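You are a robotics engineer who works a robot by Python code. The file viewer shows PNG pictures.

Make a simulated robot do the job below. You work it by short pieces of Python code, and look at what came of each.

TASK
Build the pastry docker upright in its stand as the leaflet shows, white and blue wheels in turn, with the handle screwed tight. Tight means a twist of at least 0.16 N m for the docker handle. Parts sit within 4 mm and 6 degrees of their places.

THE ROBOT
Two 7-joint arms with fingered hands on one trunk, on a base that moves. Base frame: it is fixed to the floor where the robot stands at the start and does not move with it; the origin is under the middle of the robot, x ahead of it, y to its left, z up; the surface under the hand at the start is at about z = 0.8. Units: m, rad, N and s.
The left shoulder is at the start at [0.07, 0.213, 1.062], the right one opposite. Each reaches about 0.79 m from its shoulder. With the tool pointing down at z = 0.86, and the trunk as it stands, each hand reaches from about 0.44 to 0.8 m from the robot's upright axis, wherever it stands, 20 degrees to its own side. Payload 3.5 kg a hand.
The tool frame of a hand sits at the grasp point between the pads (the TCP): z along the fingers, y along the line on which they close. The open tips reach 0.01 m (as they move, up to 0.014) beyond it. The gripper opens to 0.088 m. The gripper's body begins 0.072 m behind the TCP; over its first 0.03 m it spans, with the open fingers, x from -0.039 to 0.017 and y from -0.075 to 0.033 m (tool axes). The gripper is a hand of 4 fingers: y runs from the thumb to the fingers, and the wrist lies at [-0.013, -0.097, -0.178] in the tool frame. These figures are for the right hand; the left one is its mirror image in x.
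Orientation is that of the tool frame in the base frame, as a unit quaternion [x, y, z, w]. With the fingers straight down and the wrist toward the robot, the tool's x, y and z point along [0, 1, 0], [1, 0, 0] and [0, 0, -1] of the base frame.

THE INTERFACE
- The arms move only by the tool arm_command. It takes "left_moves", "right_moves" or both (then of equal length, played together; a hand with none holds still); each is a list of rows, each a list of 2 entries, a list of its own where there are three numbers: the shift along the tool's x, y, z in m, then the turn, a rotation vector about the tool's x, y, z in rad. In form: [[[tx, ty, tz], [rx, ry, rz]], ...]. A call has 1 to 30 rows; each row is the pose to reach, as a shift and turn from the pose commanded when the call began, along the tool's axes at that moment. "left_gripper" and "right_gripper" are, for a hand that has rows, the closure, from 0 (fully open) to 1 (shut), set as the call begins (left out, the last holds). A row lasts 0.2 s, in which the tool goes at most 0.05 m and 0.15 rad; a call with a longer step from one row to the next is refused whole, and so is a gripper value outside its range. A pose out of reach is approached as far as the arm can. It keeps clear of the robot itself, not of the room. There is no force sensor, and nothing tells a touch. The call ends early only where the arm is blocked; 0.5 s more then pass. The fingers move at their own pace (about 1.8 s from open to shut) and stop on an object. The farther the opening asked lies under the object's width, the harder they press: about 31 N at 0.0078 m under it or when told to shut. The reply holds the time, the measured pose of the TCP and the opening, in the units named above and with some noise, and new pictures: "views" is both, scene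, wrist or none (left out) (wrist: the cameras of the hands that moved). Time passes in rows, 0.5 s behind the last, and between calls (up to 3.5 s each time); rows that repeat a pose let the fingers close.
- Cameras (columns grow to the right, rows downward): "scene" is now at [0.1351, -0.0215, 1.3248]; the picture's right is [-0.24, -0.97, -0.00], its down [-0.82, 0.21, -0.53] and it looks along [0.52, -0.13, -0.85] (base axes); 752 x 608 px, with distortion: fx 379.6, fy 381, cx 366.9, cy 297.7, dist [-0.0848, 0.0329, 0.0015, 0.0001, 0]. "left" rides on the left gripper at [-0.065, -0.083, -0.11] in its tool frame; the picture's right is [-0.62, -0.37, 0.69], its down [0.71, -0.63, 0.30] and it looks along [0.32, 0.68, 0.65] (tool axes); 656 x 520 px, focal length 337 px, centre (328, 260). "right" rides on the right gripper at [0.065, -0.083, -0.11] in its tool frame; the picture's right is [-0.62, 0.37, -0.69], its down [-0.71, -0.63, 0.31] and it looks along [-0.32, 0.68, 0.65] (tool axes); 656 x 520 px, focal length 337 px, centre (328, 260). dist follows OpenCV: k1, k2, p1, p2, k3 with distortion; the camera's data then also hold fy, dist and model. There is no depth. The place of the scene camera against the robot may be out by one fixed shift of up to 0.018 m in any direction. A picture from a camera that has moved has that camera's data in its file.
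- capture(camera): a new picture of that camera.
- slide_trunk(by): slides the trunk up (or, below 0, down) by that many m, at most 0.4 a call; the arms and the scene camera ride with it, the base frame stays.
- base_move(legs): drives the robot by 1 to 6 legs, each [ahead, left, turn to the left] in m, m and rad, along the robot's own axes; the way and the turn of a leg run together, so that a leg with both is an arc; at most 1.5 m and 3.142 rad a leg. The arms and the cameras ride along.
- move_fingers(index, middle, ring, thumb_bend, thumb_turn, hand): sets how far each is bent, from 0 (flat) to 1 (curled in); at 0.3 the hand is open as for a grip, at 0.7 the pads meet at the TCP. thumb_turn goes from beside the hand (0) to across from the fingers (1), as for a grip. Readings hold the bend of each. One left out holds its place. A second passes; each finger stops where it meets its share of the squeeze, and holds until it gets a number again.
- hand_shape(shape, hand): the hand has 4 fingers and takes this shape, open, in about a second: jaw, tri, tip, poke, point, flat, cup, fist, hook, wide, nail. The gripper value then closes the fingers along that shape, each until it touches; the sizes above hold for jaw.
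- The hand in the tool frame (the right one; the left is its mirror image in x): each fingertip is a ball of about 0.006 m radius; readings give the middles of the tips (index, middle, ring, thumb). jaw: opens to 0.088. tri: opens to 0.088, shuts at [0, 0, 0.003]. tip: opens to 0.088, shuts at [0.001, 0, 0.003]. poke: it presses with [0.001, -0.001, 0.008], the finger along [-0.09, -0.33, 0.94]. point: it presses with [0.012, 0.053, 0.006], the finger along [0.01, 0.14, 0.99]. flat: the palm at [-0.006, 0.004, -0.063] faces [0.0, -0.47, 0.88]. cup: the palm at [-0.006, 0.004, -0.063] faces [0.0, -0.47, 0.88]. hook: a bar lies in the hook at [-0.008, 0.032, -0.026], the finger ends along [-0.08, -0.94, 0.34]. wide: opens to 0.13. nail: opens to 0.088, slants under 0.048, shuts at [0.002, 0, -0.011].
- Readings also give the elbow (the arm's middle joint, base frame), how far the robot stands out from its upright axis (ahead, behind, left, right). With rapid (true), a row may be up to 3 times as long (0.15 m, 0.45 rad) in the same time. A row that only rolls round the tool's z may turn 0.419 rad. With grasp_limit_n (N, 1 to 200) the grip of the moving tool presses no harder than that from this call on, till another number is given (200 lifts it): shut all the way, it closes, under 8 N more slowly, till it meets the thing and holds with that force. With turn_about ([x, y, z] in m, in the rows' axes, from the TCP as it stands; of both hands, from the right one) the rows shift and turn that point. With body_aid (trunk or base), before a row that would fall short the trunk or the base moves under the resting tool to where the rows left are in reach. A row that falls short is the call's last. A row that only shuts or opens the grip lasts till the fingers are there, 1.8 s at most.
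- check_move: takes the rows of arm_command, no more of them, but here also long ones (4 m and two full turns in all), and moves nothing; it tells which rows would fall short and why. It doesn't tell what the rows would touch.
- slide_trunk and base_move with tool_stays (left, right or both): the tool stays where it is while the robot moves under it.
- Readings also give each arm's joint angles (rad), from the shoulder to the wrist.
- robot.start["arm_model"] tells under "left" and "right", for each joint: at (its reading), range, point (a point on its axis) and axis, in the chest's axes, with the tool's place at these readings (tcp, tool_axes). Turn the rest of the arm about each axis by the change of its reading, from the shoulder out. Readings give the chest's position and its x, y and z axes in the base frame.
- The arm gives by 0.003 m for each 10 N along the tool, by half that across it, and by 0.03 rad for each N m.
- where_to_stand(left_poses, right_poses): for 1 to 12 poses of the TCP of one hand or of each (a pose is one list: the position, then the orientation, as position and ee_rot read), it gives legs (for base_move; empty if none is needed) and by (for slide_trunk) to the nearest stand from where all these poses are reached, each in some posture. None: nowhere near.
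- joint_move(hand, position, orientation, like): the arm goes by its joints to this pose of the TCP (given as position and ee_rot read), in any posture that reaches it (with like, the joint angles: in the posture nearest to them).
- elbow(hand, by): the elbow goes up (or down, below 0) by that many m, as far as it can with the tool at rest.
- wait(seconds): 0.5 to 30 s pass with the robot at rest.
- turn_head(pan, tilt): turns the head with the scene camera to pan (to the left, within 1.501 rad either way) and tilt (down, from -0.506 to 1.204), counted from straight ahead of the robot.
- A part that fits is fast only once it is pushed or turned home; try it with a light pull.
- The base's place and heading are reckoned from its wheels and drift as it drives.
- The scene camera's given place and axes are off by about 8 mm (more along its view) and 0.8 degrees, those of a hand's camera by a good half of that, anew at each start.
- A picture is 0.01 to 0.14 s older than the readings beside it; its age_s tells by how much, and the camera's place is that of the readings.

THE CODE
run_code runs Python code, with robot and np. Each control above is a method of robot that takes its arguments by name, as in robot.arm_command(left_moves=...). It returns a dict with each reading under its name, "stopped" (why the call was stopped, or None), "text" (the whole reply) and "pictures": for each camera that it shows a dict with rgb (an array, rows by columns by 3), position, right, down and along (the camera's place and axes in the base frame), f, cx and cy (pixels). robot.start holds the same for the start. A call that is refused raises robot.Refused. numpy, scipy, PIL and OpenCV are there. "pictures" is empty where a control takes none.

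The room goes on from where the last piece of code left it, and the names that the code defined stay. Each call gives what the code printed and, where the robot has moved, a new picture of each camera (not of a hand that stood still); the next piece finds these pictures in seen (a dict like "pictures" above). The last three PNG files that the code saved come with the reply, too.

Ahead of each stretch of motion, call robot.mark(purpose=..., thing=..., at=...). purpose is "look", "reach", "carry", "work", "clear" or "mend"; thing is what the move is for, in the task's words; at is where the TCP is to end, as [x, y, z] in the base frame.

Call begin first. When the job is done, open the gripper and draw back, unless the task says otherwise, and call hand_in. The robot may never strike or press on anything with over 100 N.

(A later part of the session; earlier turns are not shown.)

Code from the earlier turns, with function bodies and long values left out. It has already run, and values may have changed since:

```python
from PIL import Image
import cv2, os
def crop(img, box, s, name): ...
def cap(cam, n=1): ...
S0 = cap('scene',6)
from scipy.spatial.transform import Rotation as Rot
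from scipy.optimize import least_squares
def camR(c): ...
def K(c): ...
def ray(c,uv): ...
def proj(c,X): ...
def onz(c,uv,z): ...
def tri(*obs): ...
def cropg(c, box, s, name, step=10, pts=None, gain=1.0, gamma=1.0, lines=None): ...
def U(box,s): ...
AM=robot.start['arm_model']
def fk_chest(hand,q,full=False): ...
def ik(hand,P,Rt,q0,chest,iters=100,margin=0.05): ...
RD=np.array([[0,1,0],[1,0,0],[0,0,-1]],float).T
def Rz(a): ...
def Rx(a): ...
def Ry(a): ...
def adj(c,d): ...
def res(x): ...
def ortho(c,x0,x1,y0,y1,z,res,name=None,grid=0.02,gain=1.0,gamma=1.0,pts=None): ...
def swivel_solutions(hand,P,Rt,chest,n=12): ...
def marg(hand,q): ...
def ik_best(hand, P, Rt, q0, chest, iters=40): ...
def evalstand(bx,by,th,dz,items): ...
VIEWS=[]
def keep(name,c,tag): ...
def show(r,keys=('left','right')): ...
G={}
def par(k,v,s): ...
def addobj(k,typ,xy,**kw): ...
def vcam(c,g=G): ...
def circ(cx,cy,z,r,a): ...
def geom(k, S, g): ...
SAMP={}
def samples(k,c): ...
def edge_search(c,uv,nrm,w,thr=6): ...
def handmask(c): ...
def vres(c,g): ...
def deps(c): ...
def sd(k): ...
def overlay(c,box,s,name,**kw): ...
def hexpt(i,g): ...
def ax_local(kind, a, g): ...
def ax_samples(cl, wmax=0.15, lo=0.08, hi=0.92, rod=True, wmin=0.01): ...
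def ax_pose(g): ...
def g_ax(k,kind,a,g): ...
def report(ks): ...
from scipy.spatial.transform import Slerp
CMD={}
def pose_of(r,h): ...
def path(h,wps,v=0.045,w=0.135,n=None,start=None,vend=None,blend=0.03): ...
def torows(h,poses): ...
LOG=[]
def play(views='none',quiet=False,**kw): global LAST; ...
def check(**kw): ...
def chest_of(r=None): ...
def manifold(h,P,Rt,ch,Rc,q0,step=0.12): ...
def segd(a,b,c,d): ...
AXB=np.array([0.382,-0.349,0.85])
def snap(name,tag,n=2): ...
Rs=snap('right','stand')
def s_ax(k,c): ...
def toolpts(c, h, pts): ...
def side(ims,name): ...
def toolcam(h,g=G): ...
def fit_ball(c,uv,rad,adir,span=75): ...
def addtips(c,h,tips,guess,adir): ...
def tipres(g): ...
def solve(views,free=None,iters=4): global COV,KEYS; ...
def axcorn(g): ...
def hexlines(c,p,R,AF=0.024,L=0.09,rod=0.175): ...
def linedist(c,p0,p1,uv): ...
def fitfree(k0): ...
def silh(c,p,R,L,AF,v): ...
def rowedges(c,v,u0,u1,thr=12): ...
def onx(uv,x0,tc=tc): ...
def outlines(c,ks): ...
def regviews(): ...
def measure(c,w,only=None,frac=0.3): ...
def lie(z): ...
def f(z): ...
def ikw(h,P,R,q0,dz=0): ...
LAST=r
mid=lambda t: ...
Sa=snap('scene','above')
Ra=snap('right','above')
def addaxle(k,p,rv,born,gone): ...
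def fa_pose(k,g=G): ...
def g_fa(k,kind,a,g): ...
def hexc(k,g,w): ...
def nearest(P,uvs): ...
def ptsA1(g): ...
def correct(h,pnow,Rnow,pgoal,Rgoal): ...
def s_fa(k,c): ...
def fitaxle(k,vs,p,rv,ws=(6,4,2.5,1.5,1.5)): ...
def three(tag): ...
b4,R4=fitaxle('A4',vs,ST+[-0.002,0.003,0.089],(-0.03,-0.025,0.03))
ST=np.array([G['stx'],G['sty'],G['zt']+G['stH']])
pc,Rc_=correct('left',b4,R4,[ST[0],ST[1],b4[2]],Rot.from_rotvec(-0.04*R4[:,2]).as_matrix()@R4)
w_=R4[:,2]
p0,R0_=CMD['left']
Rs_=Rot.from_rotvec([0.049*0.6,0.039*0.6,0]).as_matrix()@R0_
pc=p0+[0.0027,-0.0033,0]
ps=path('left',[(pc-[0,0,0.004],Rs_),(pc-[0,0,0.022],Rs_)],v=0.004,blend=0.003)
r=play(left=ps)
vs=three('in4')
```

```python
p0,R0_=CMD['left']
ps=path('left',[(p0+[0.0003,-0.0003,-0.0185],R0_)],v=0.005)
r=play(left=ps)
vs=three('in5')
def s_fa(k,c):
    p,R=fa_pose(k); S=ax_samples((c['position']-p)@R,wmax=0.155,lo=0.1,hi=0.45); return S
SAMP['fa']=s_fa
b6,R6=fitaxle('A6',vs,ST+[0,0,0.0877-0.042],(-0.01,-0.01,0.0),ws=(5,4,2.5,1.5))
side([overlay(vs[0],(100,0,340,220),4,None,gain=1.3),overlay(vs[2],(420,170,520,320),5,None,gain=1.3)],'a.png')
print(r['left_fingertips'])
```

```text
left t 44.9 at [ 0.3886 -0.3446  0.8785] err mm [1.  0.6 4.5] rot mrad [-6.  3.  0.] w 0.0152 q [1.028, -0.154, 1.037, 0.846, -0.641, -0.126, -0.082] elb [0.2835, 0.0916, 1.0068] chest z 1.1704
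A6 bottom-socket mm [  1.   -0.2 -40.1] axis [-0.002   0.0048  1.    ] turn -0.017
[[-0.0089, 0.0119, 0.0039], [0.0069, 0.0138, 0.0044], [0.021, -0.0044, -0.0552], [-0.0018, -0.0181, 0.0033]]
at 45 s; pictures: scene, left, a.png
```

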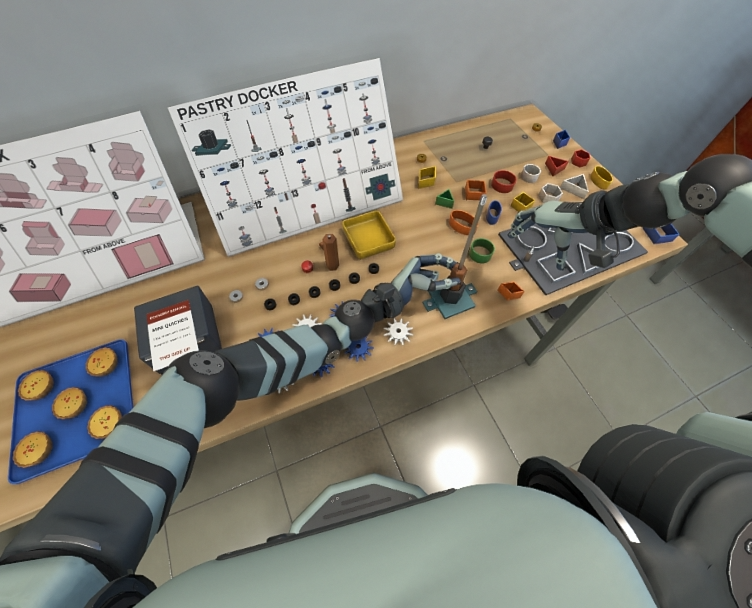

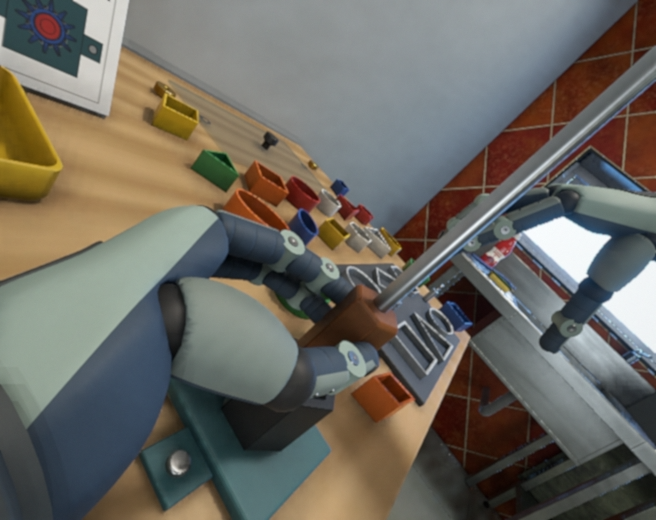

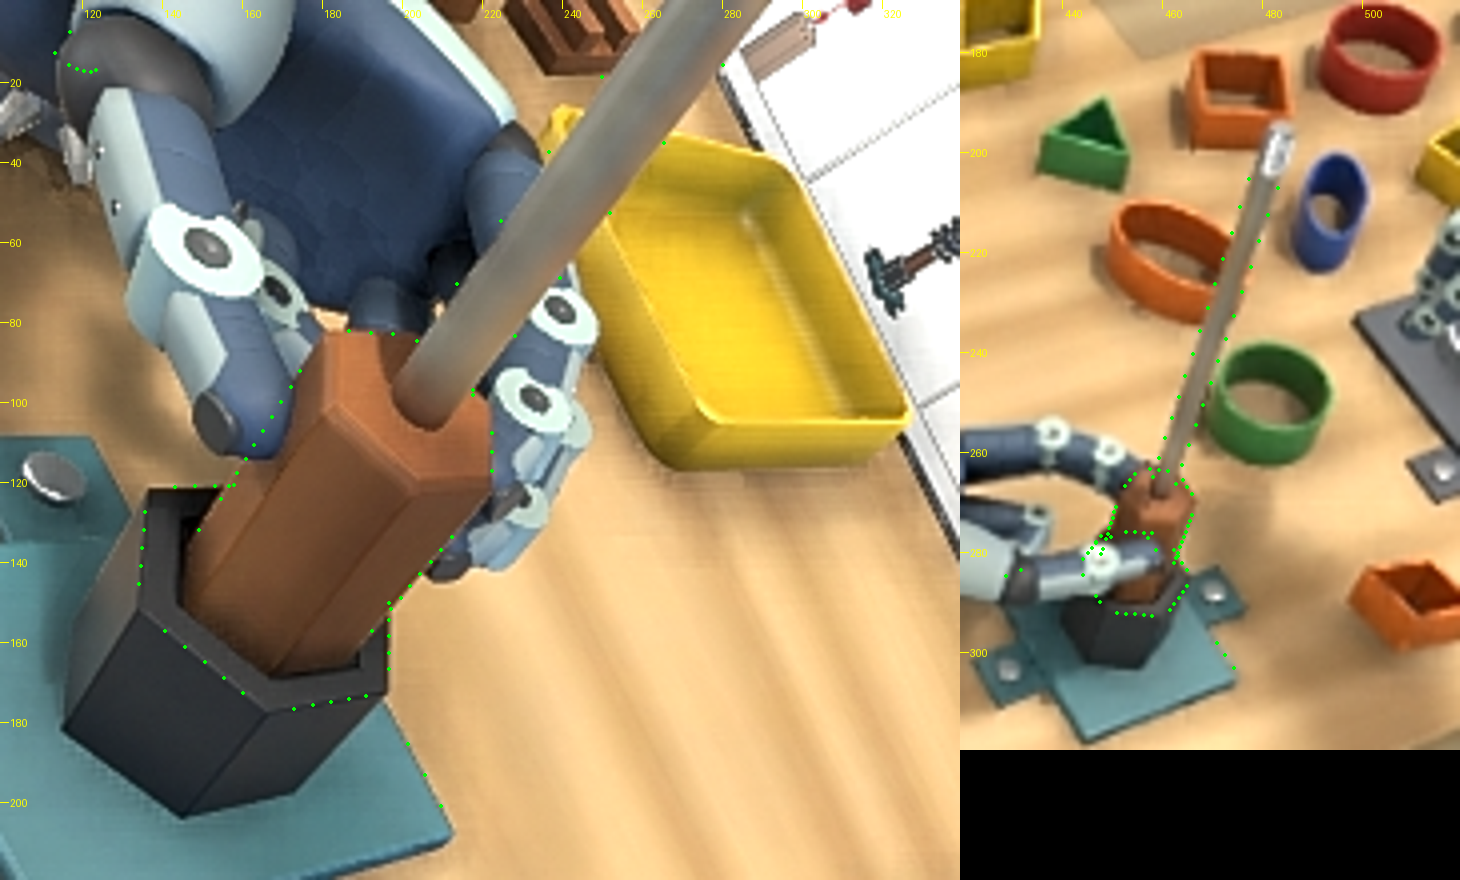

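```python
ch,Rc=chest_of()
for P,yw in (((0.42,0.28,1.05),0),((0.42,0.28,1.05),20),((0.42,0.28,1.05),40)):
    Rt=Rz(yw)@Rx(-90)@RD; print(yw,ikw('left',P,Rt,LAST['left_joint angles']), proj(toolcam('left'),Rt.T@(np.array([0.383,-0.35,1.07])-P)))
p0,R0_=CMD['left']; zb=-R0_[:,2]; zb[2]=0
RP=Rz(10)@Rx(-90)@RD
st=(p0+[0,0,0.004],R0_)
pl=path('left',[(p0+zb*0.05+[0,0,0.012],R0_),((0.41,-0.15,0.96),R0_),((0.42,0.28,1.05),RP)],v=0.048,start=st,blend=0.03); print(len(pl))
RTOP=Rz(30)@RD
pr=path('right',[((0.35,-0.47,1.10),Rz(28)@RD),((0.365,-0.41,1.13),RTOP)],v=0.03); print(len(pr))
check(left=pl); check(right=pr);
```

```text
0 (array([ 1.39,  1.78,  1.17,  1.85, -0.45, -0.75, -0.15]), np.float64(0.0), np.float64(0.67), array([0.06, 0.49, 1.17])) [624.0089 404.9773]
20 (array([ 1.17,  1.89,  1.23,  2.12, -0.61, -0.29, -0.26]), np.float64(0.0), np.float64(0.39), array([0.04, 0.49, 1.19])) [815.9022 592.8893]
40 (array([ 1.38,  1.91,  0.93,  2.37, -0.76,  0.16, -0.51]), np.float64(0.0001), np.float64(0.14), array([0.02, 0.49, 1.17])) [1450.1004 1230.6783]
16
10
every row is in reach
left fingertips at the last pose, as now bent (base frame): [[0.432, 0.28, 1.06], [0.434, 0.28, 1.044], [0.406, 0.335, 1.03], [0.403, 0.275, 1.053]]
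every row is in reach
right fingertips at the last pose, as now bent (base frame): [[0.405, -0.381, 1.128], [0.413, -0.393, 1.127], [0.42, -0.405, 1.13], [0.322, -0.435, 1.129]]
at 45 s; pictures: scene
```

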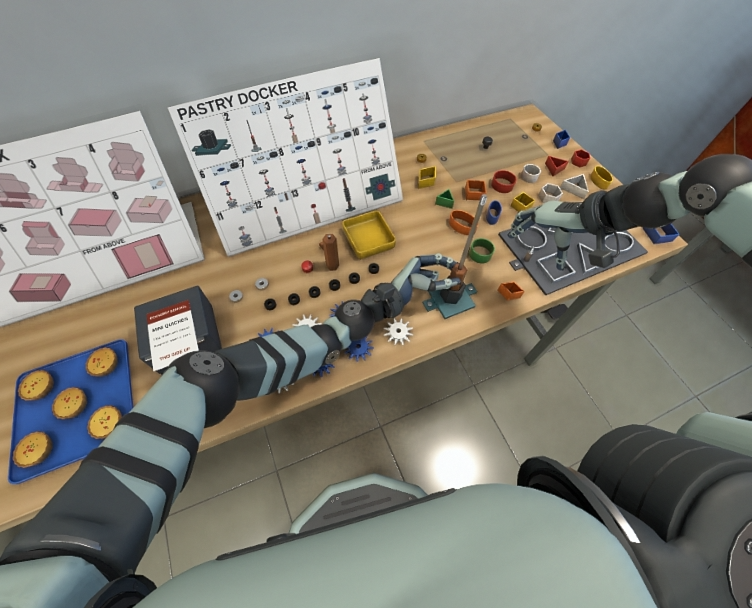

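```python
RP=Rz(-15)@Rx(-90)@RD; PP=np.array([0.43,0.28,1.05])
print(ikw('left',PP,RP,LAST['left_joint angles']), proj(toolcam('left'),RP.T@(np.array([0.383,-0.35,1.07])-PP)))
robot.mark(purpose='clear',thing='axle',at=[float(a) for a in PP])
r=play(left=[(p0+[0,0,0.003],R0_),st,st],left_gripper=0.45)
pl=path('left',[(p0+zb*0.05+[0,0,0.012],R0_),((0.41,-0.15,0.96),R0_),(PP,RP)],v=0.048,blend=0.03)
pr=path('right',[((0.35,-0.47,1.10),Rz(28)@RD),((0.365,-0.41,1.13),RTOP)],v=0.03,n=len(pl))
r=play(left=pl,right=pr)
robot.mark(purpose='reach',thing='washer',at=[0.559,-0.010,0.81])
r=robot.hand_shape(hand='right',shape='tri'); LAST=r
Rt1=snap('right','tip1',3); Lt1=snap('left','tip1',3); St1=snap('scene','tip1',3)
```

```text
(array([ 1.55,  1.58,  1.03,  1.57, -0.56, -1.06,  0.  ]), np.float64(0.0), np.float64(0.9), array([0.12, 0.48, 1.15])) [543.3332 328.3303]
left t 46.0 at [ 0.3864 -0.3433  0.8793] err mm [-1.2  1.9  1.3] rot mrad [ 2.  1. -0.] w 0.0311 q [1.042, -0.143, 1.03, 0.874, -0.635, -0.106, -0.087] elb [0.2875, 0.0935, 1.0129] chest z 1.1693
left t 50.4 at [0.4289 0.2793 1.0509] err mm [-1.1 -0.7  0.9] rot mrad [-1.  4. -3.] w 0.0487 q [1.983, 1.618, 0.658, 1.593, -0.45, -1.072, -0.058] elb [0.113, 0.4808, 1.1492] chest z 1.17
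right t 50.4 at [ 0.3646 -0.4104  1.1296] err mm [-0.4 -0.4 -0.4] rot mrad [-3. -1. -3.] w 0.0876 q [2.543, 1.234, 1.11, 1.74, 1.311, -0.461, -1.593] elb [0.039, -0.5073, 1.262] chest z 1.17
at 51 s; pictures: scene, right, left
```

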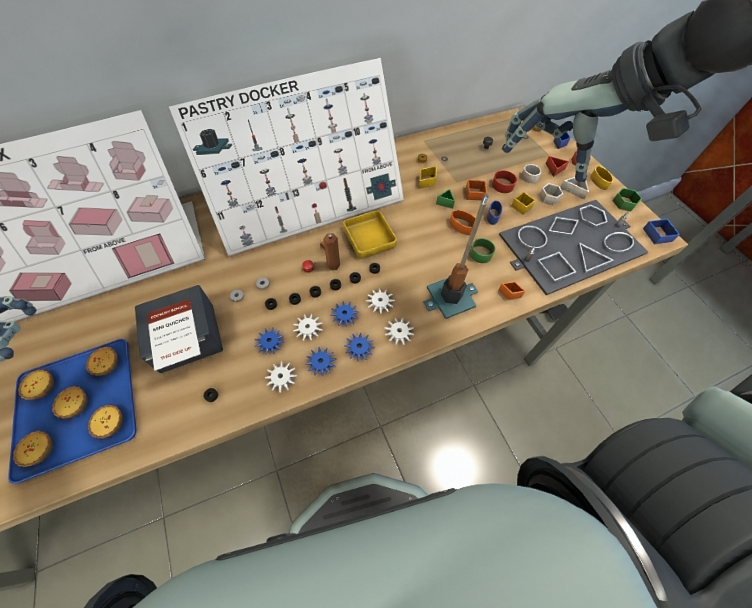

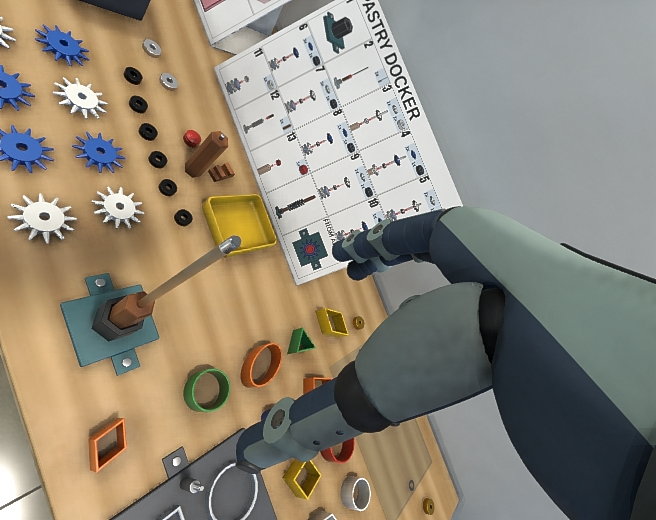

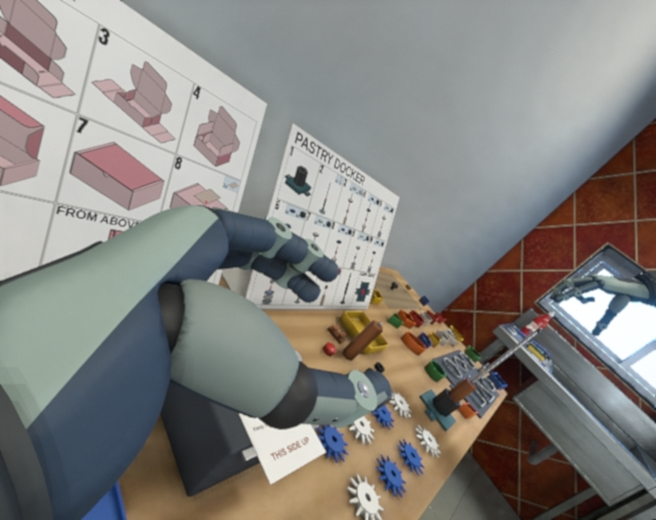

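```python
for c in (Rt1,St1): c['skip']=('wa1','wa2')
Lt1['M']=[]
addaxle('A7',ST+[0,0,0.0877-0.0405],(0,0,0),Rt1['vid'],St1['vid']+1)
GOOD=[c for c in VIEWS if c.get('M') and not c['tag'].startswith('in')]
for w in (5,3,2,1.5):
    for c in (Rt1,St1): measure(c,w,frac=0.2)
    solve(GOOD+[Rt1,St1],iters=3)
GOOD+= [Rt1,St1]
report(['zt','stx','sty','stH']+[f'A7{s_}' for s_ in 'xyzpqa']+[f'm_{h}{i}' for h in('right','scene') for i in range(6)])
p,R=fa_pose('A7'); print('tip',p+R[:,2]*G['aL'])
side([overlay(Rt1,(50,200,280,380),4,None,gain=1.2),cropg(Rt1,(210,225,255,265),12,None,pts=proj(vcam(Rt1),p+R[:,2]*G['aL']))],'a.png')
# leaflet, straightened
def leaflet(c,name,res=0.00035):
    O=np.array([0.805,0.042,1.066]); ex=np.array([0.003,-0.418,0.001]); ey=np.array([0.66,0.0415,0.802])-O
    us=np.arange(0,1,res/np.linalg.norm(ex)); vs_=np.arange(0,1,res/np.linalg.norm(ey)); UU,VV=np.meshgrid(us,vs_)
    uv=proj(vcam(c),O+UU.reshape(-1,1)*ex+VV.reshape(-1,1)*ey).reshape(len(vs_),len(us),2).astype(np.float32)
    Image.fromarray(np.clip(cv2.remap(np.asarray(c['rgb'],np.float32),uv[...,0],uv[...,1],cv2.INTER_CUBIC),0,255).astype(np.uint8)).save(name)
leaflet(Rs,'b.png'); leaflet(S0,'c.png')
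```

```text
zt 0.8006(0.6), stx 0.3832(0.5), sty -0.3498(0.4), stH 0.0477(0.3), A7x 0.3830(0.6), A7y -0.3501(0.4), A7z 0.8961(0.8), A7p 0.0000(1.6), A7q -0.0009(2.9), A7a -0.0060(35.3), m_right0 -0.0013(0.5), m_right1 -0.0019(0.5), m_right2 0.0036(0.8), m_right3 0.0029(1.6), m_right4 0.0033(1.5), m_right5 -0.0008(1.2), m_scene0 -0.0013(1.2), m_scene1 0.0048(1.2), m_scene2 -0.0153(0.8), m_scene3 -0.0080(1.8), m_scene4 0.0044(1.7), m_scene5 0.0104(1.3)
tip [ 0.3829 -0.3501  1.0708]
at 51 s; pictures: a.png, b.png, c.png
```

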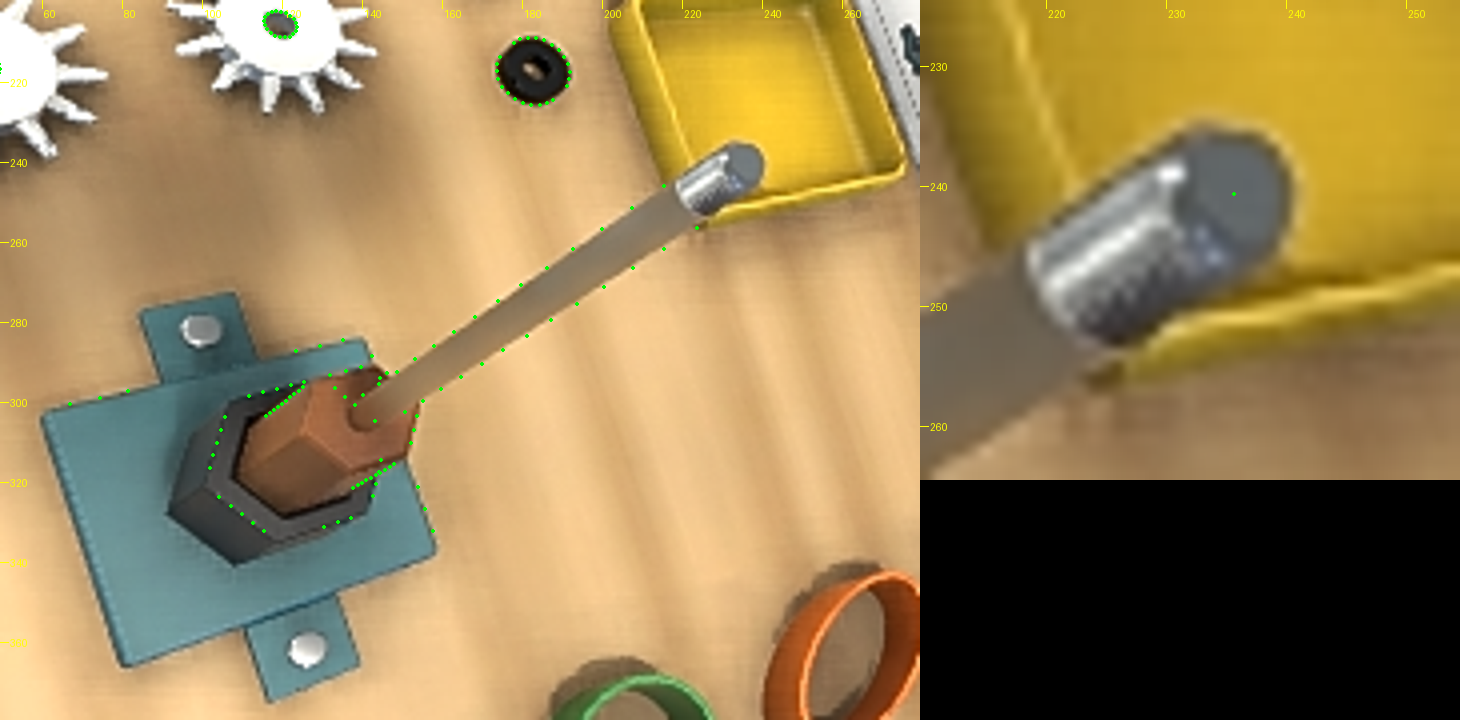

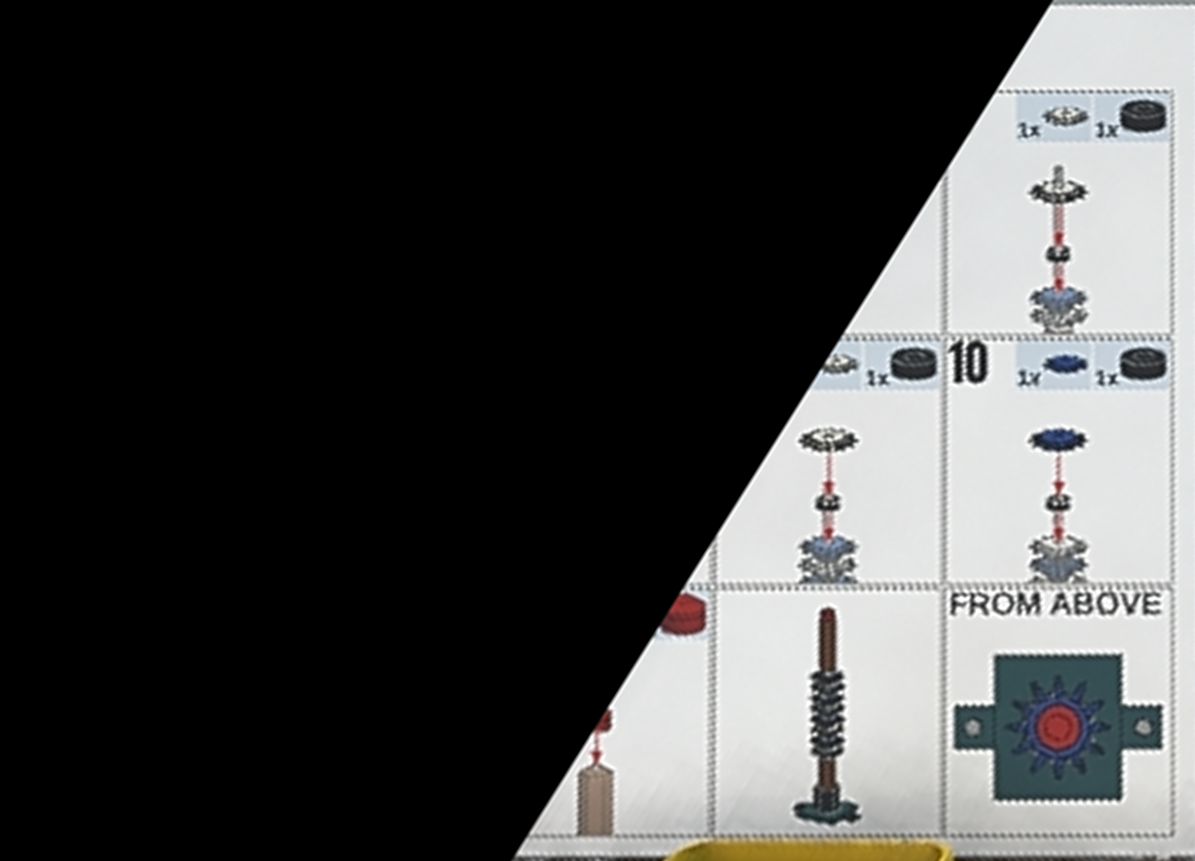

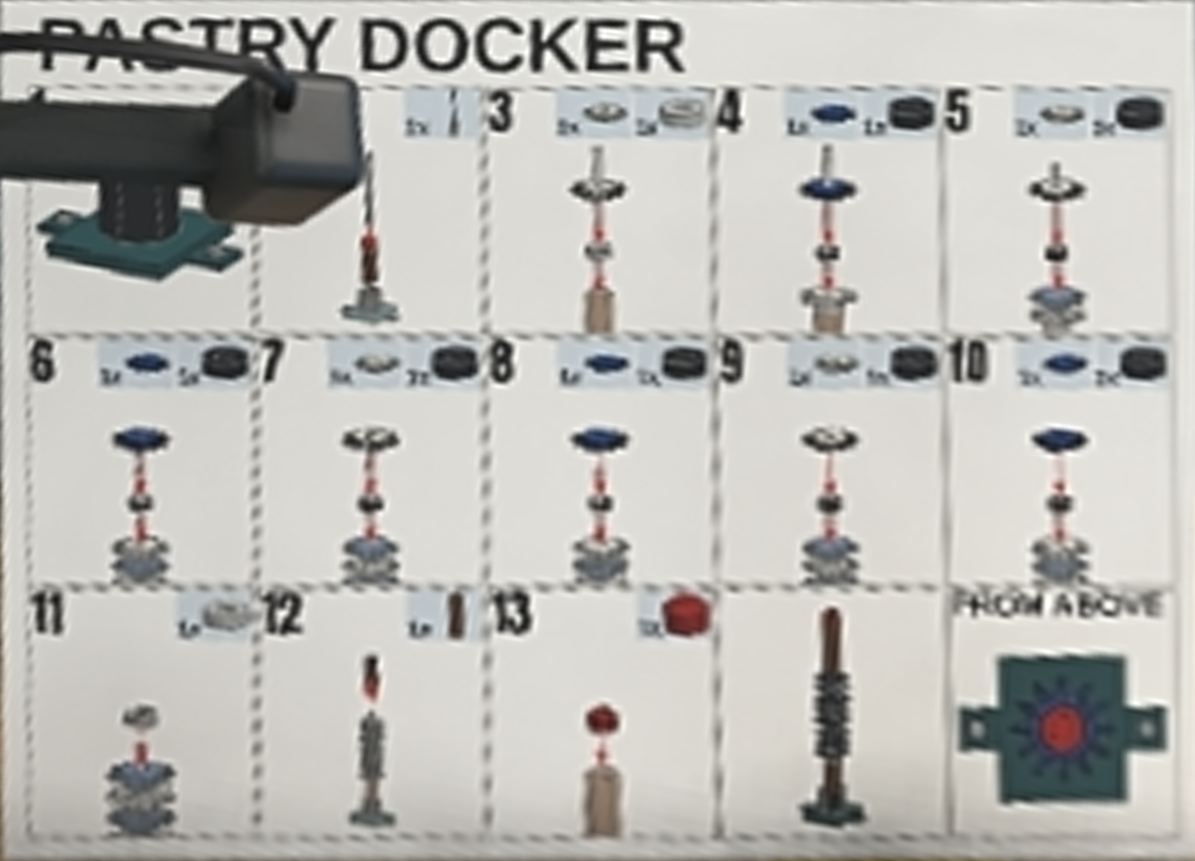

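```python
def track(h,poses,q0,start,k=0.0,sub=4,chz=None):
    ch,Rc=chest_of(); lo,hi=np.array(AM[h]['range']).T
    if chz is not None: ch[2]=chz
    q=np.array(q0,float); out=[]; prev=start
    for P,R in poses:
        sl=Slerp([0,1],Rot.from_matrix([prev[1],R]))
        for t in np.linspace(0,1,sub+1)[1:]:
            Pl=Rc.T@(prev[0]+t*(P-prev[0])-ch); Rl=Rc.T@sl(t).as_matrix()
            q,e=ik(h,Pl,Rl,q,np.zeros(3),iters=6,margin=0.03)
            if k:
                p,R_,pts,axs=fk_chest(h,q,True); J=np.r_[np.cross(axs,p-pts).T,0.25*axs.T]; n=np.linalg.svd(J)[2][-1]
                g=np.exp(-(q-lo)/0.15)-np.exp(-(hi-q)/0.15); q=q+n*np.clip(k*(n@g)/sub,-0.05,0.05)
        prev=(P,R); out.append((q.copy(),fk_chest(h,q,True)[2]@Rc.T+ch,e))
    return out
# replay of the logged moves
L=[l for l in LOG if l[0]=='left']
tests=[('left',(np.array([0.4583,-0.0424,1.1856]),Rz(-8.1)@RD),[2.796,0.072,0.806,1.728,0.789,-0.471,0.045],[((0.57,-0.012,0.98),RD),((0.607,-0.009,0.865),RD)],L[0][2]),
       ('left',L[-2][1],L[-2][2]['left_joint angles'],[((0.41,-0.15,0.96),L[-2][1][1]),(PP,RP)],L[-1][2]),
       ('right',(np.array([0.35,-0.48,0.93]),Rz(20)@RD),[2.068,1.541,1.058,1.81,0.915,-0.141,-1.751],[((0.35,-0.47,1.10),Rz(28)@RD),((0.365,-0.41,1.13),RTOP)],L[-1][2])]
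for h,st,q0,w_,rr in tests:
    print(h,'seen',rr[h+'_joint angles'])
    for k in (0,0.2,1): print('   ',k,np.round(track(h,path(h,w_,start=st),q0,st,k)[-1][0],3))
TIP=np.array([0.383,-0.350,1.071])
def clearance(poses,k=0,q0=None,start=None,top=None):
    o=track('right',poses,q0 if q0 is not None else LAST['right_joint angles'],start or CMD['right'],k); top=TIP if top is None else top
    d=[min(segd(p[3],p[5],AXB,top),segd(p[1],p[3],AXB,top),segd(p[5],P,AXB,top)+1) for (q,p,e),(P,R) in zip(o,poses)]
    return 'min arm-axle %.3f, end q %s elbow %s margin %.2f err %.4f'%(min(d),np.round(o[-1][0],2),np.round(o[-1][1][3],2),min(marg('right',a[0]) for a in o),max(a[2] for a in o)),o
pw=path('right',[((0.40,-0.30,1.125),RTOP),((0.53,-0.06,1.02),RTOP),((0.559,-0.010,0.85),RTOP)],blend=0.06); print(len(pw))
for k in (0,0.3): print(clearance(pw,k)[0])
check(right=pw);
```

```text
left seen [1.92, -0.072, 0.445, 1.278, 0.531, 0.038, 0.058]
    0 [ 1.899 -0.065  0.463  1.243  0.545  0.024  0.033]
    0.2 [ 1.889 -0.047  0.498  1.238  0.571  0.037  0.004]
    1 [ 1.859  0.001  0.594  1.225  0.639  0.075 -0.074]
left seen [1.983, 1.618, 0.658, 1.593, -0.45, -1.072, -0.058]
    0 [ 1.993  1.598  0.616  1.574 -0.505 -1.067 -0.029]
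    0.2 [ 1.967  1.596  0.639  1.574 -0.51  -1.066 -0.026]
    1 [ 1.884  1.592  0.715  1.572 -0.525 -1.064 -0.018]
right seen [2.543, 1.234, 1.11, 1.74, 1.311, -0.461, -1.593]
    0 [ 2.372  1.241  1.319  1.717  1.376 -0.423 -1.617]
    0.2 [ 2.42   1.238  1.255  1.722  1.353 -0.435 -1.61 ]
    1 [ 2.549  1.223  1.081  1.736  1.284 -0.468 -1.588]
15
min arm-axle 0.171, end q [ 1.61 -0.04  1.05  1.06  0.57  0.05 -1.01] elbow [ 0.29 -0.23  1.17] margin 0.22 err 0.0002
min arm-axle 0.172, end q [ 1.62 -0.05  1.04  1.07  0.56  0.04 -1.  ] elbow [ 0.29 -0.23  1.17] margin 0.23 err 0.0002
every row is in reach
right fingertips at the last pose, as now bent (base frame): [[0.598, 0.02, 0.848], [0.606, 0.009, 0.847], [0.564, -0.031, 0.892], [0.516, -0.035, 0.849]]
at 51 s; pictures: scene
```

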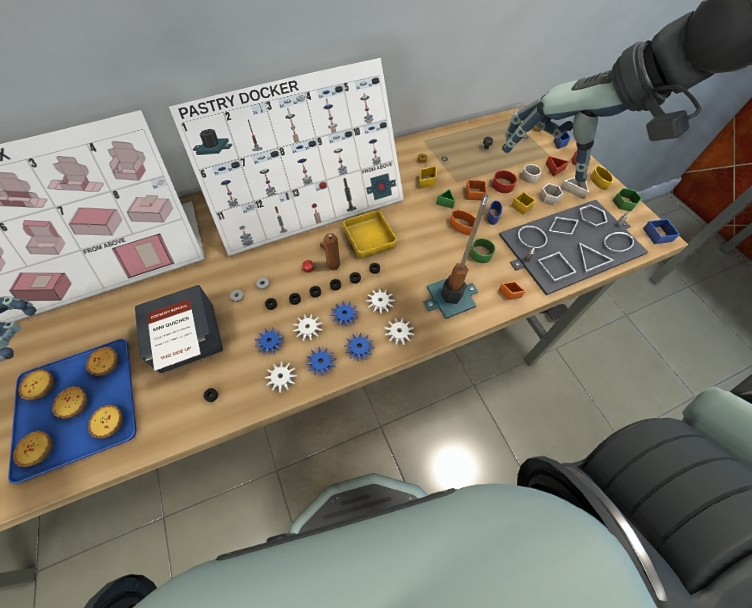

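```python
robot.mark(purpose='reach',thing='washer',at=[0.559,-0.010,0.81])
pw=path('right',[((0.40,-0.30,1.125),RTOP),((0.53,-0.06,1.02),RTOP),((0.559,-0.010,0.845),RTOP)],blend=0.06)
r=play(right=pw,right_gripper=0.57)
print(r['right_fingertips'],r['right_bend'])
Rh1=snap('right','wa2hover',2); Rh1['skip']=('wa1','wa2')
for w in (6,3,2):
    measure(Rh1,w); solve(GOOD+[Rh1],iters=3)
GOOD.append(Rh1)
print([k for k,*_ in Rh1['M']]); report(['zt']+[f'm_right{i}' for i in range(6)]+[f"v{Rh1['vid']}_{i}" for i in range(6)])
cropg(Rh1,(0,200,400,520),3.4,'a.png',step=20,gain=1.2,lines=outlines(Rh1,['s1','s2','s3','wa1','wa2']))
```

```text
right t 55.5 at [ 0.5604 -0.0108  0.8445] err mm [ 1.4 -0.8 -0.5] rot mrad [-3. -1. -3.] w 0.0378 q [1.628, -0.035, 1.025, 1.091, 0.548, 0.054, -0.981] elb [0.292, -0.2376, 1.173] chest z 1.1704
[[0.0069, 0.0255, 0.0031], [-0.0067, 0.0255, 0.0031], [-0.0217, -0.0056, -0.0467], [-0.0007, -0.0251, 0.0034]] [0.52, 0.53, 0.95, 0.53, 1.0]
['s1']
zt 0.8009(0.6), m_right0 -0.0014(0.4), m_right1 -0.0016(0.4), m_right2 0.0039(0.7), m_right3 0.0038(1.5), m_right4 0.0034(1.4), m_right5 -0.0005(1.2), v54_0 -0.0011(0.5), v54_1 0.0008(0.5), v54_2 0.0009(0.6), v54_3 -0.0004(1.9), v54_4 -0.0005(1.9), v54_5 -0.0000(2.0)
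at 55 s; pictures: scene, right, a.png
```

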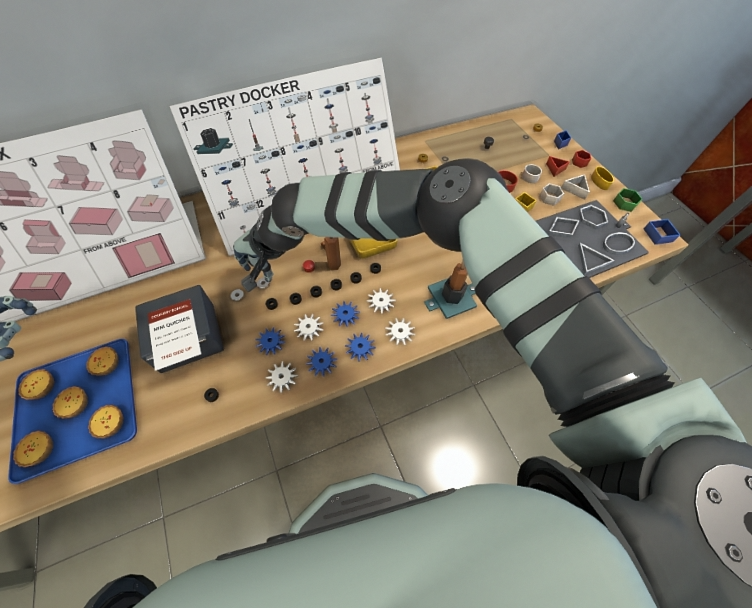

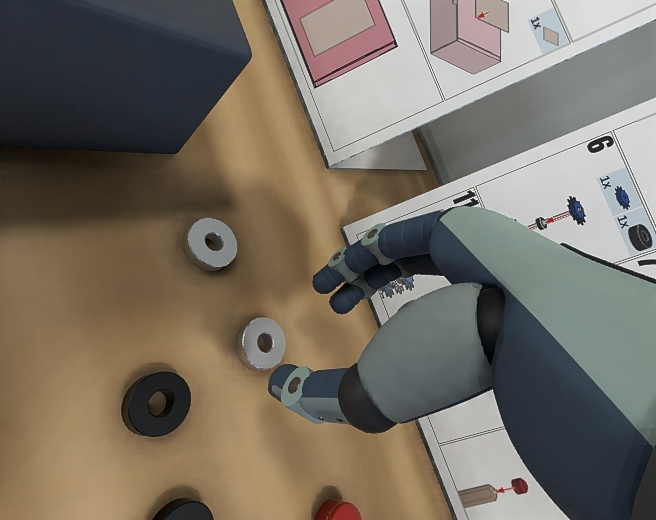

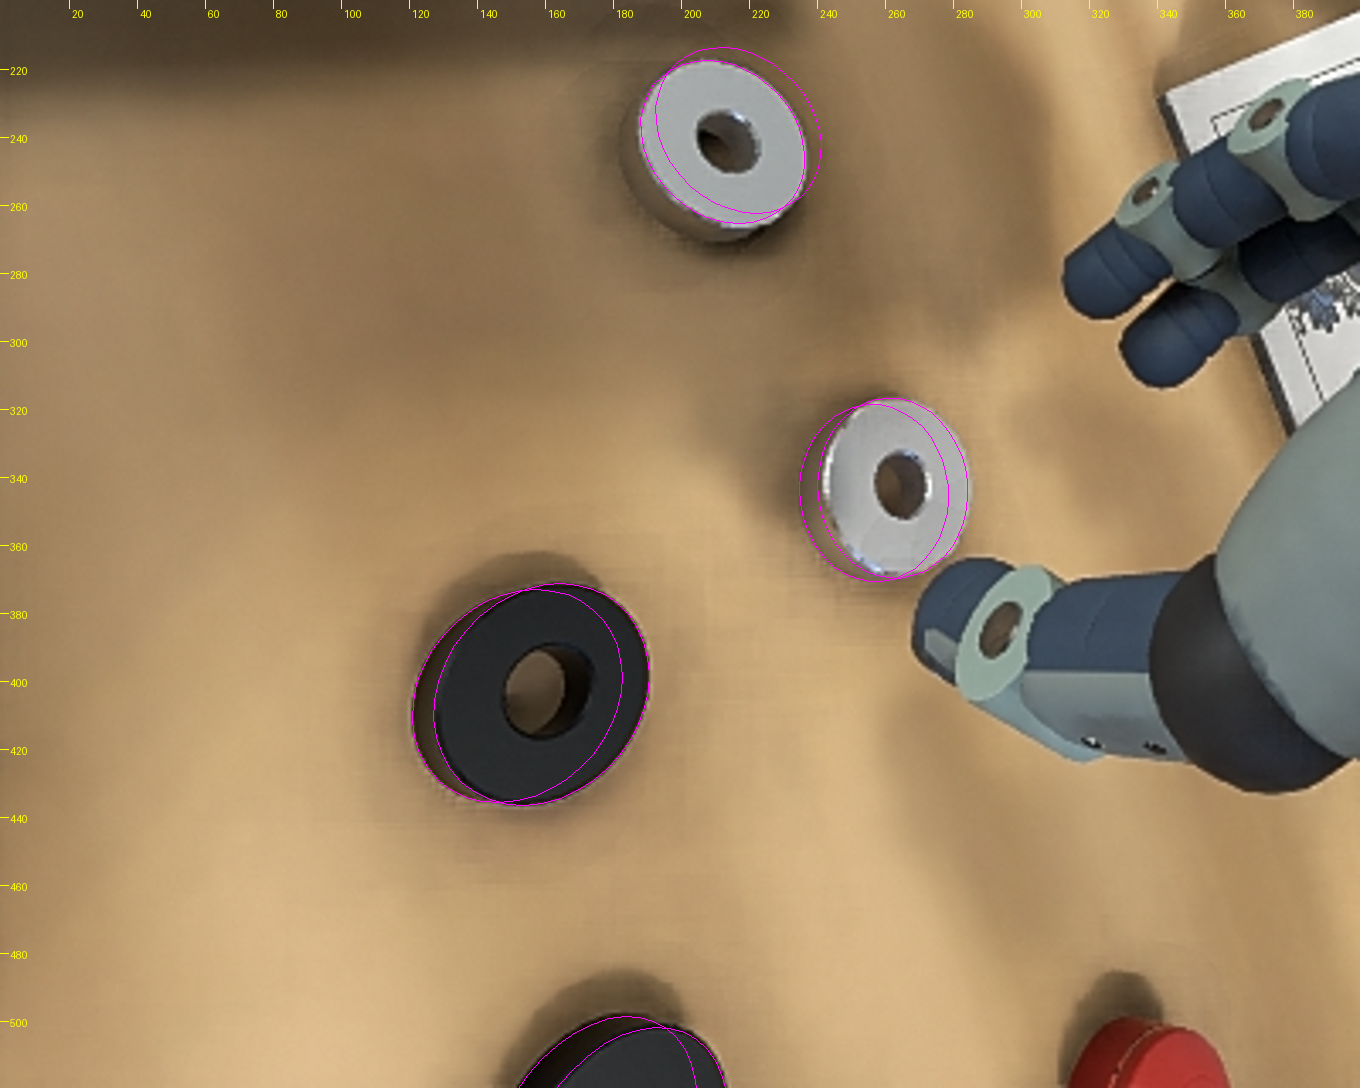

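```python
def fit_circles(c,cam,P0,Rm,circles,free=(0,1),ws=(5,3,2,1.5),freer=False,tilt=False,excl=None,thr=5):
    """circles: list of (radius, height, a0, a1) in the frame (P,Rm); returns P, Rm, radii, rms, points"""
    P=np.array(P0,float); rad=[a[0] for a in circles]; Rm=np.array(Rm)
    A=[np.radians(np.linspace(a[2],a[3],max(6,int(abs(a[3]-a[2])/9)),endpoint=False)) for a in circles]
    def pts(P,Rm,rad,da=0): return np.concatenate([np.c_[r_*np.cos(a+da),r_*np.sin(a+da),np.full(len(a),cc[1])] for r_,a,cc in zip(rad,A,circles)])@Rm.T+P
    for w in ws:
        uv=proj(cam,pts(P,Rm,rad)); t=proj(cam,pts(P,Rm,rad,1e-3))-uv; t/=np.linalg.norm(t,axis=1)[:,None]; n=np.c_[-t[:,1],t[:,0]]
        m,ok=edge_search(c,uv,n,w,thr)
        if excl is not None: ok&=~excl(uv)
        def un(z):
            Q=P.copy(); Q[list(free)]+=z[:len(free)]; z=z[len(free):]; Rn=Rm
            if tilt: Rn=Rm@Rot.from_rotvec([z[0],z[1],0]).as_matrix(); z=z[2:]
            return Q,Rn,(np.array(rad)+z if freer else rad)
        s=least_squares(lambda z:((proj(cam,pts(*un(z)))-m)*n).sum(1)[ok],np.zeros(len(free)+2*tilt+freer*len(rad)),loss='cauchy',f_scale=0.5,x_scale=0.001)
        P,Rm,rad=un(s.x)
    return P,Rm,np.array(rad),np.median(np.abs(s.fun)),proj(cam,pts(P,Rm,rad))[ok]
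cq=vcam(Rh1); WA={}
for k,uv in (('wa1',(213.5,241)),('wa2',(264.5,342))):
    P,_,rad,e,pp=fit_circles(Rh1,cq,onz(cq,uv,G['zt']+0.006),np.eye(3),[(0.0123,0,0,360),(0.0046,0,0,360)],freer=True); print(k,P,rad,e); WA[k]=P
    cs=vcam(St1); Ps,_,rs,e,_=fit_circles(St1,cs,P,np.eye(3),[(0.0123,0,0,360),(0.0046,0,0,360)],ws=(2,1.5)); print('   scene',Ps, tri((cq,proj(cq,P)),(cs,proj(cs,Ps)))[0])
    c2=vcam(Rt1); Ps,_,rs,e,_=fit_circles(Rt1,c2,P,np.eye(3),[(0.0123,0,0,360),(0.0046,0,0,360)],ws=(2,1.5)); print('   right',Ps)
def truepose(c):
    # hand pose belonging to a hand picture, after the fit
    q=vcam(c); tc=toolcam(c['name']); R=camR(q)@camR(tc).T
    return q['position']-R@tc['position'],R
pT,RT=truepose(Rh1); print(pT,pT-CMD['right'][0],Rot.from_matrix(RT@CMD['right'][1].T).as_rotvec())
```

```text
wa1 [0.5503 0.0445 0.8069] [0.0127 0.0047] 0.2711824875840977
   scene [0.5508 0.045  0.8069] [0.5513 0.045  0.8057]
   right [0.5509 0.0459 0.8069]
wa2 [ 0.5583 -0.0106  0.8069] [0.0127 0.0046] 0.22797706587486571
   scene [ 0.5591 -0.0106  0.8069] [ 0.5578 -0.0106  0.8082]
   right [ 0.5596 -0.0097  0.8069]
[ 0.5606 -0.0113  0.8437] [ 0.0016 -0.0013 -0.0013] [-0.0011  0.0053 -0.0029]
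at 55 s; pictures: none, as the robot has not moved
```

```python
tg=np.array([0.5585,-0.0105,0.8095])-RTOP[:,1]*0.0005-[0.0014,-0.0009,0]
robot.mark(purpose='reach',thing='washer',at=[float(a) for a in tg])
r=play(right=path('right',[(tg,RTOP)],v=0.012),right_gripper=0.61)
print(r['right_fingertips'])
r=play(right=[CMD['right']],right_gripper=1.0,grasp_limit_n=7)
print(r['right_fingertips'])
Rg1=snap('right','wa2grip',2); Rg1['skip']=('wa1','wa2')
for w in (6,3,2):
    measure(Rg1,w); solve(GOOD+[Rg1],iters=2)
print([k for k,*_ in Rg1['M']],truepose(Rg1)[0])
cropg(Rg1,(240,260,400,400),8,'a.png',step=20,gain=1.4)
```

```text
right t 57.1 at [ 0.5556 -0.0089  0.8088] err mm [-1.1  1.  -0.7] rot mrad [-3. -1. -3.] w 0.0347 q [1.545, -0.049, 1.012, 1.042, 0.506, 0.086, -1.025] elb [0.2933, -0.2341, 1.1459] chest z 1.1677
[[0.0078, 0.0232, 0.0031], [-0.0069, 0.0228, 0.0023], [-0.0207, -0.0062, -0.0459], [0.0005, -0.0243, 0.0035]]
right t 57.8 at [ 0.5554 -0.0093  0.809 ] err mm [-1.3  0.6 -0.5] rot mrad [-3. -1. -3.] w 0.0225 q [1.545, -0.047, 1.012, 1.042, 0.506, 0.086, -1.025] elb [0.2933, -0.2341, 1.1459] chest z 1.1677
[[0.0085, 0.0171, 0.0039], [-0.0072, 0.018, 0.0028], [-0.0207, -0.0062, -0.0459], [0.0004, -0.0189, 0.0022]]
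['s1'] [ 0.556  -0.0106  0.8102]
at 58 s; pictures: scene, right, a.png
```

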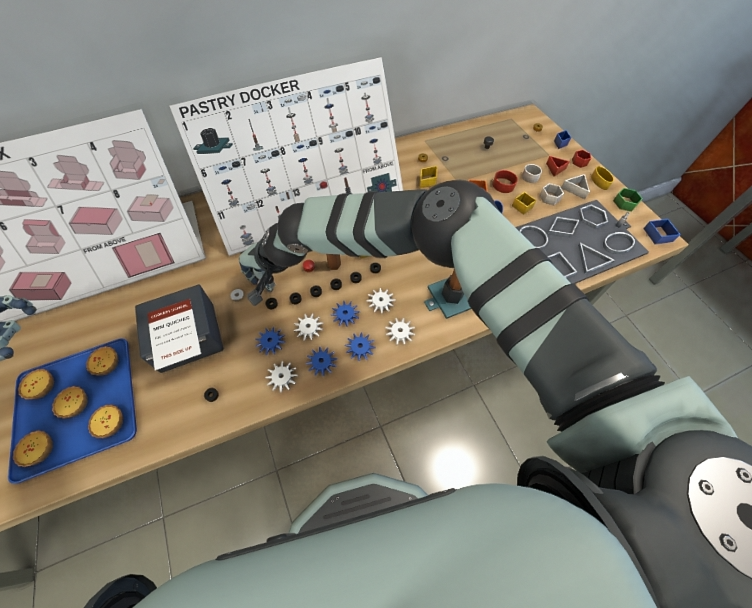

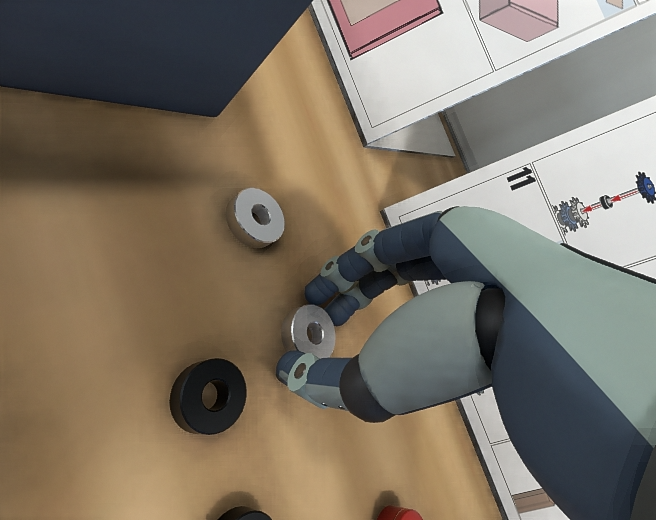

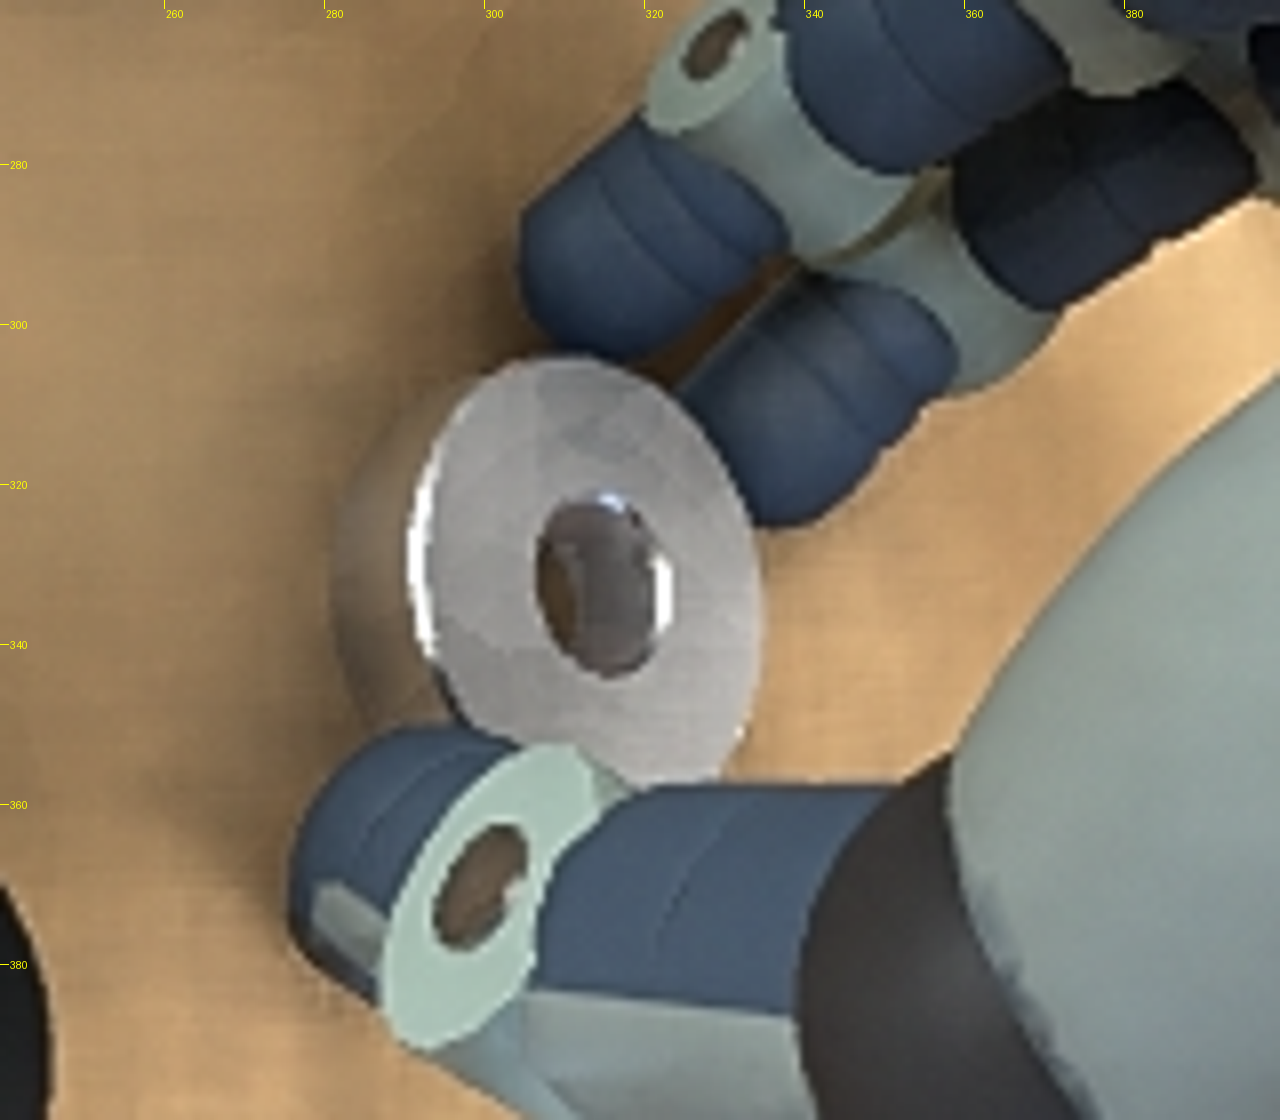

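```python
def thumbmask(uv,v0=349): return (uv[:,1]>v0)
def inhand(c,circles,P0,free=(0,1),**kw):
    return fit_circles(c,toolcam('right'),P0,np.eye(3),circles,free=free,**kw)
WAC=[(0.0127,0,0,360),(0.0046,0,0,360)]
for fr in ((0,1),(0,1,2)):
    P,_,rad,e,pp=inhand(Rg1,WAC,[0,0,0.0025],free=fr,excl=thumbmask); print(P,rad,e)
H0=P
def carry_path(h_ring,gap,R=RTOP,via=None):
    p0,R0_=CMD['right']
    end=TIP+[0,0,gap]-R@h_ring
    up=np.array([p0[0],p0[1],0.90]); 
    d=end-p0; m=p0+d*0.35; m[2]=1.06; m2=p0+d*0.72; m2[2]=end[2]+0.018
    return [(up,R0_),(m,None),(m2,R),(end+[0,0,0.008],R),(end,R)]
robot.mark(purpose='carry',thing='washer',at=[0.383,-0.35,1.045])
hb=np.array([P[0],P[1],0.0092])
pc=path('right',carry_path(hb,0.02),blend=0.05); print(len(pc),clearance(pc,0.3)[0]); print(np.round([a[0] for a in pc],3))
check(right=pc);
```

```text
[-0.0007 -0.001   0.0025] [0.0127 0.0046] 0.3158770608478437
[ 0.0001 -0.002   0.0011] [0.0127 0.0046] 0.29896998513558665
14 min arm-axle 0.168, end q [ 2.45  1.16  1.09  1.9   1.11 -0.36 -1.35] elbow [ 0.06 -0.5   1.27] margin 0.35 err 0.0002
[[ 0.557 -0.01   0.836]
 [ 0.556 -0.011  0.88 ]
 [ 0.549 -0.025  0.92 ]
 [ 0.536 -0.05   0.954]
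 [ 0.524 -0.075  0.988]
 [ 0.511 -0.1    1.022]
 [ 0.497 -0.127  1.054]
 [ 0.48  -0.161  1.075]
 [ 0.462 -0.198  1.092]
 [ 0.443 -0.234  1.109]
 [ 0.424 -0.273  1.116]
 [ 0.404 -0.312  1.112]
 [ 0.39  -0.339  1.106]
 [ 0.385 -0.349  1.1  ]]
every row is in reach
right fingertips at the last pose, as now bent (base frame): [[0.395, -0.334, 1.096], [0.403, -0.347, 1.097], [0.39, -0.37, 1.146], [0.368, -0.359, 1.097]]
at 58 s; pictures: scene
```

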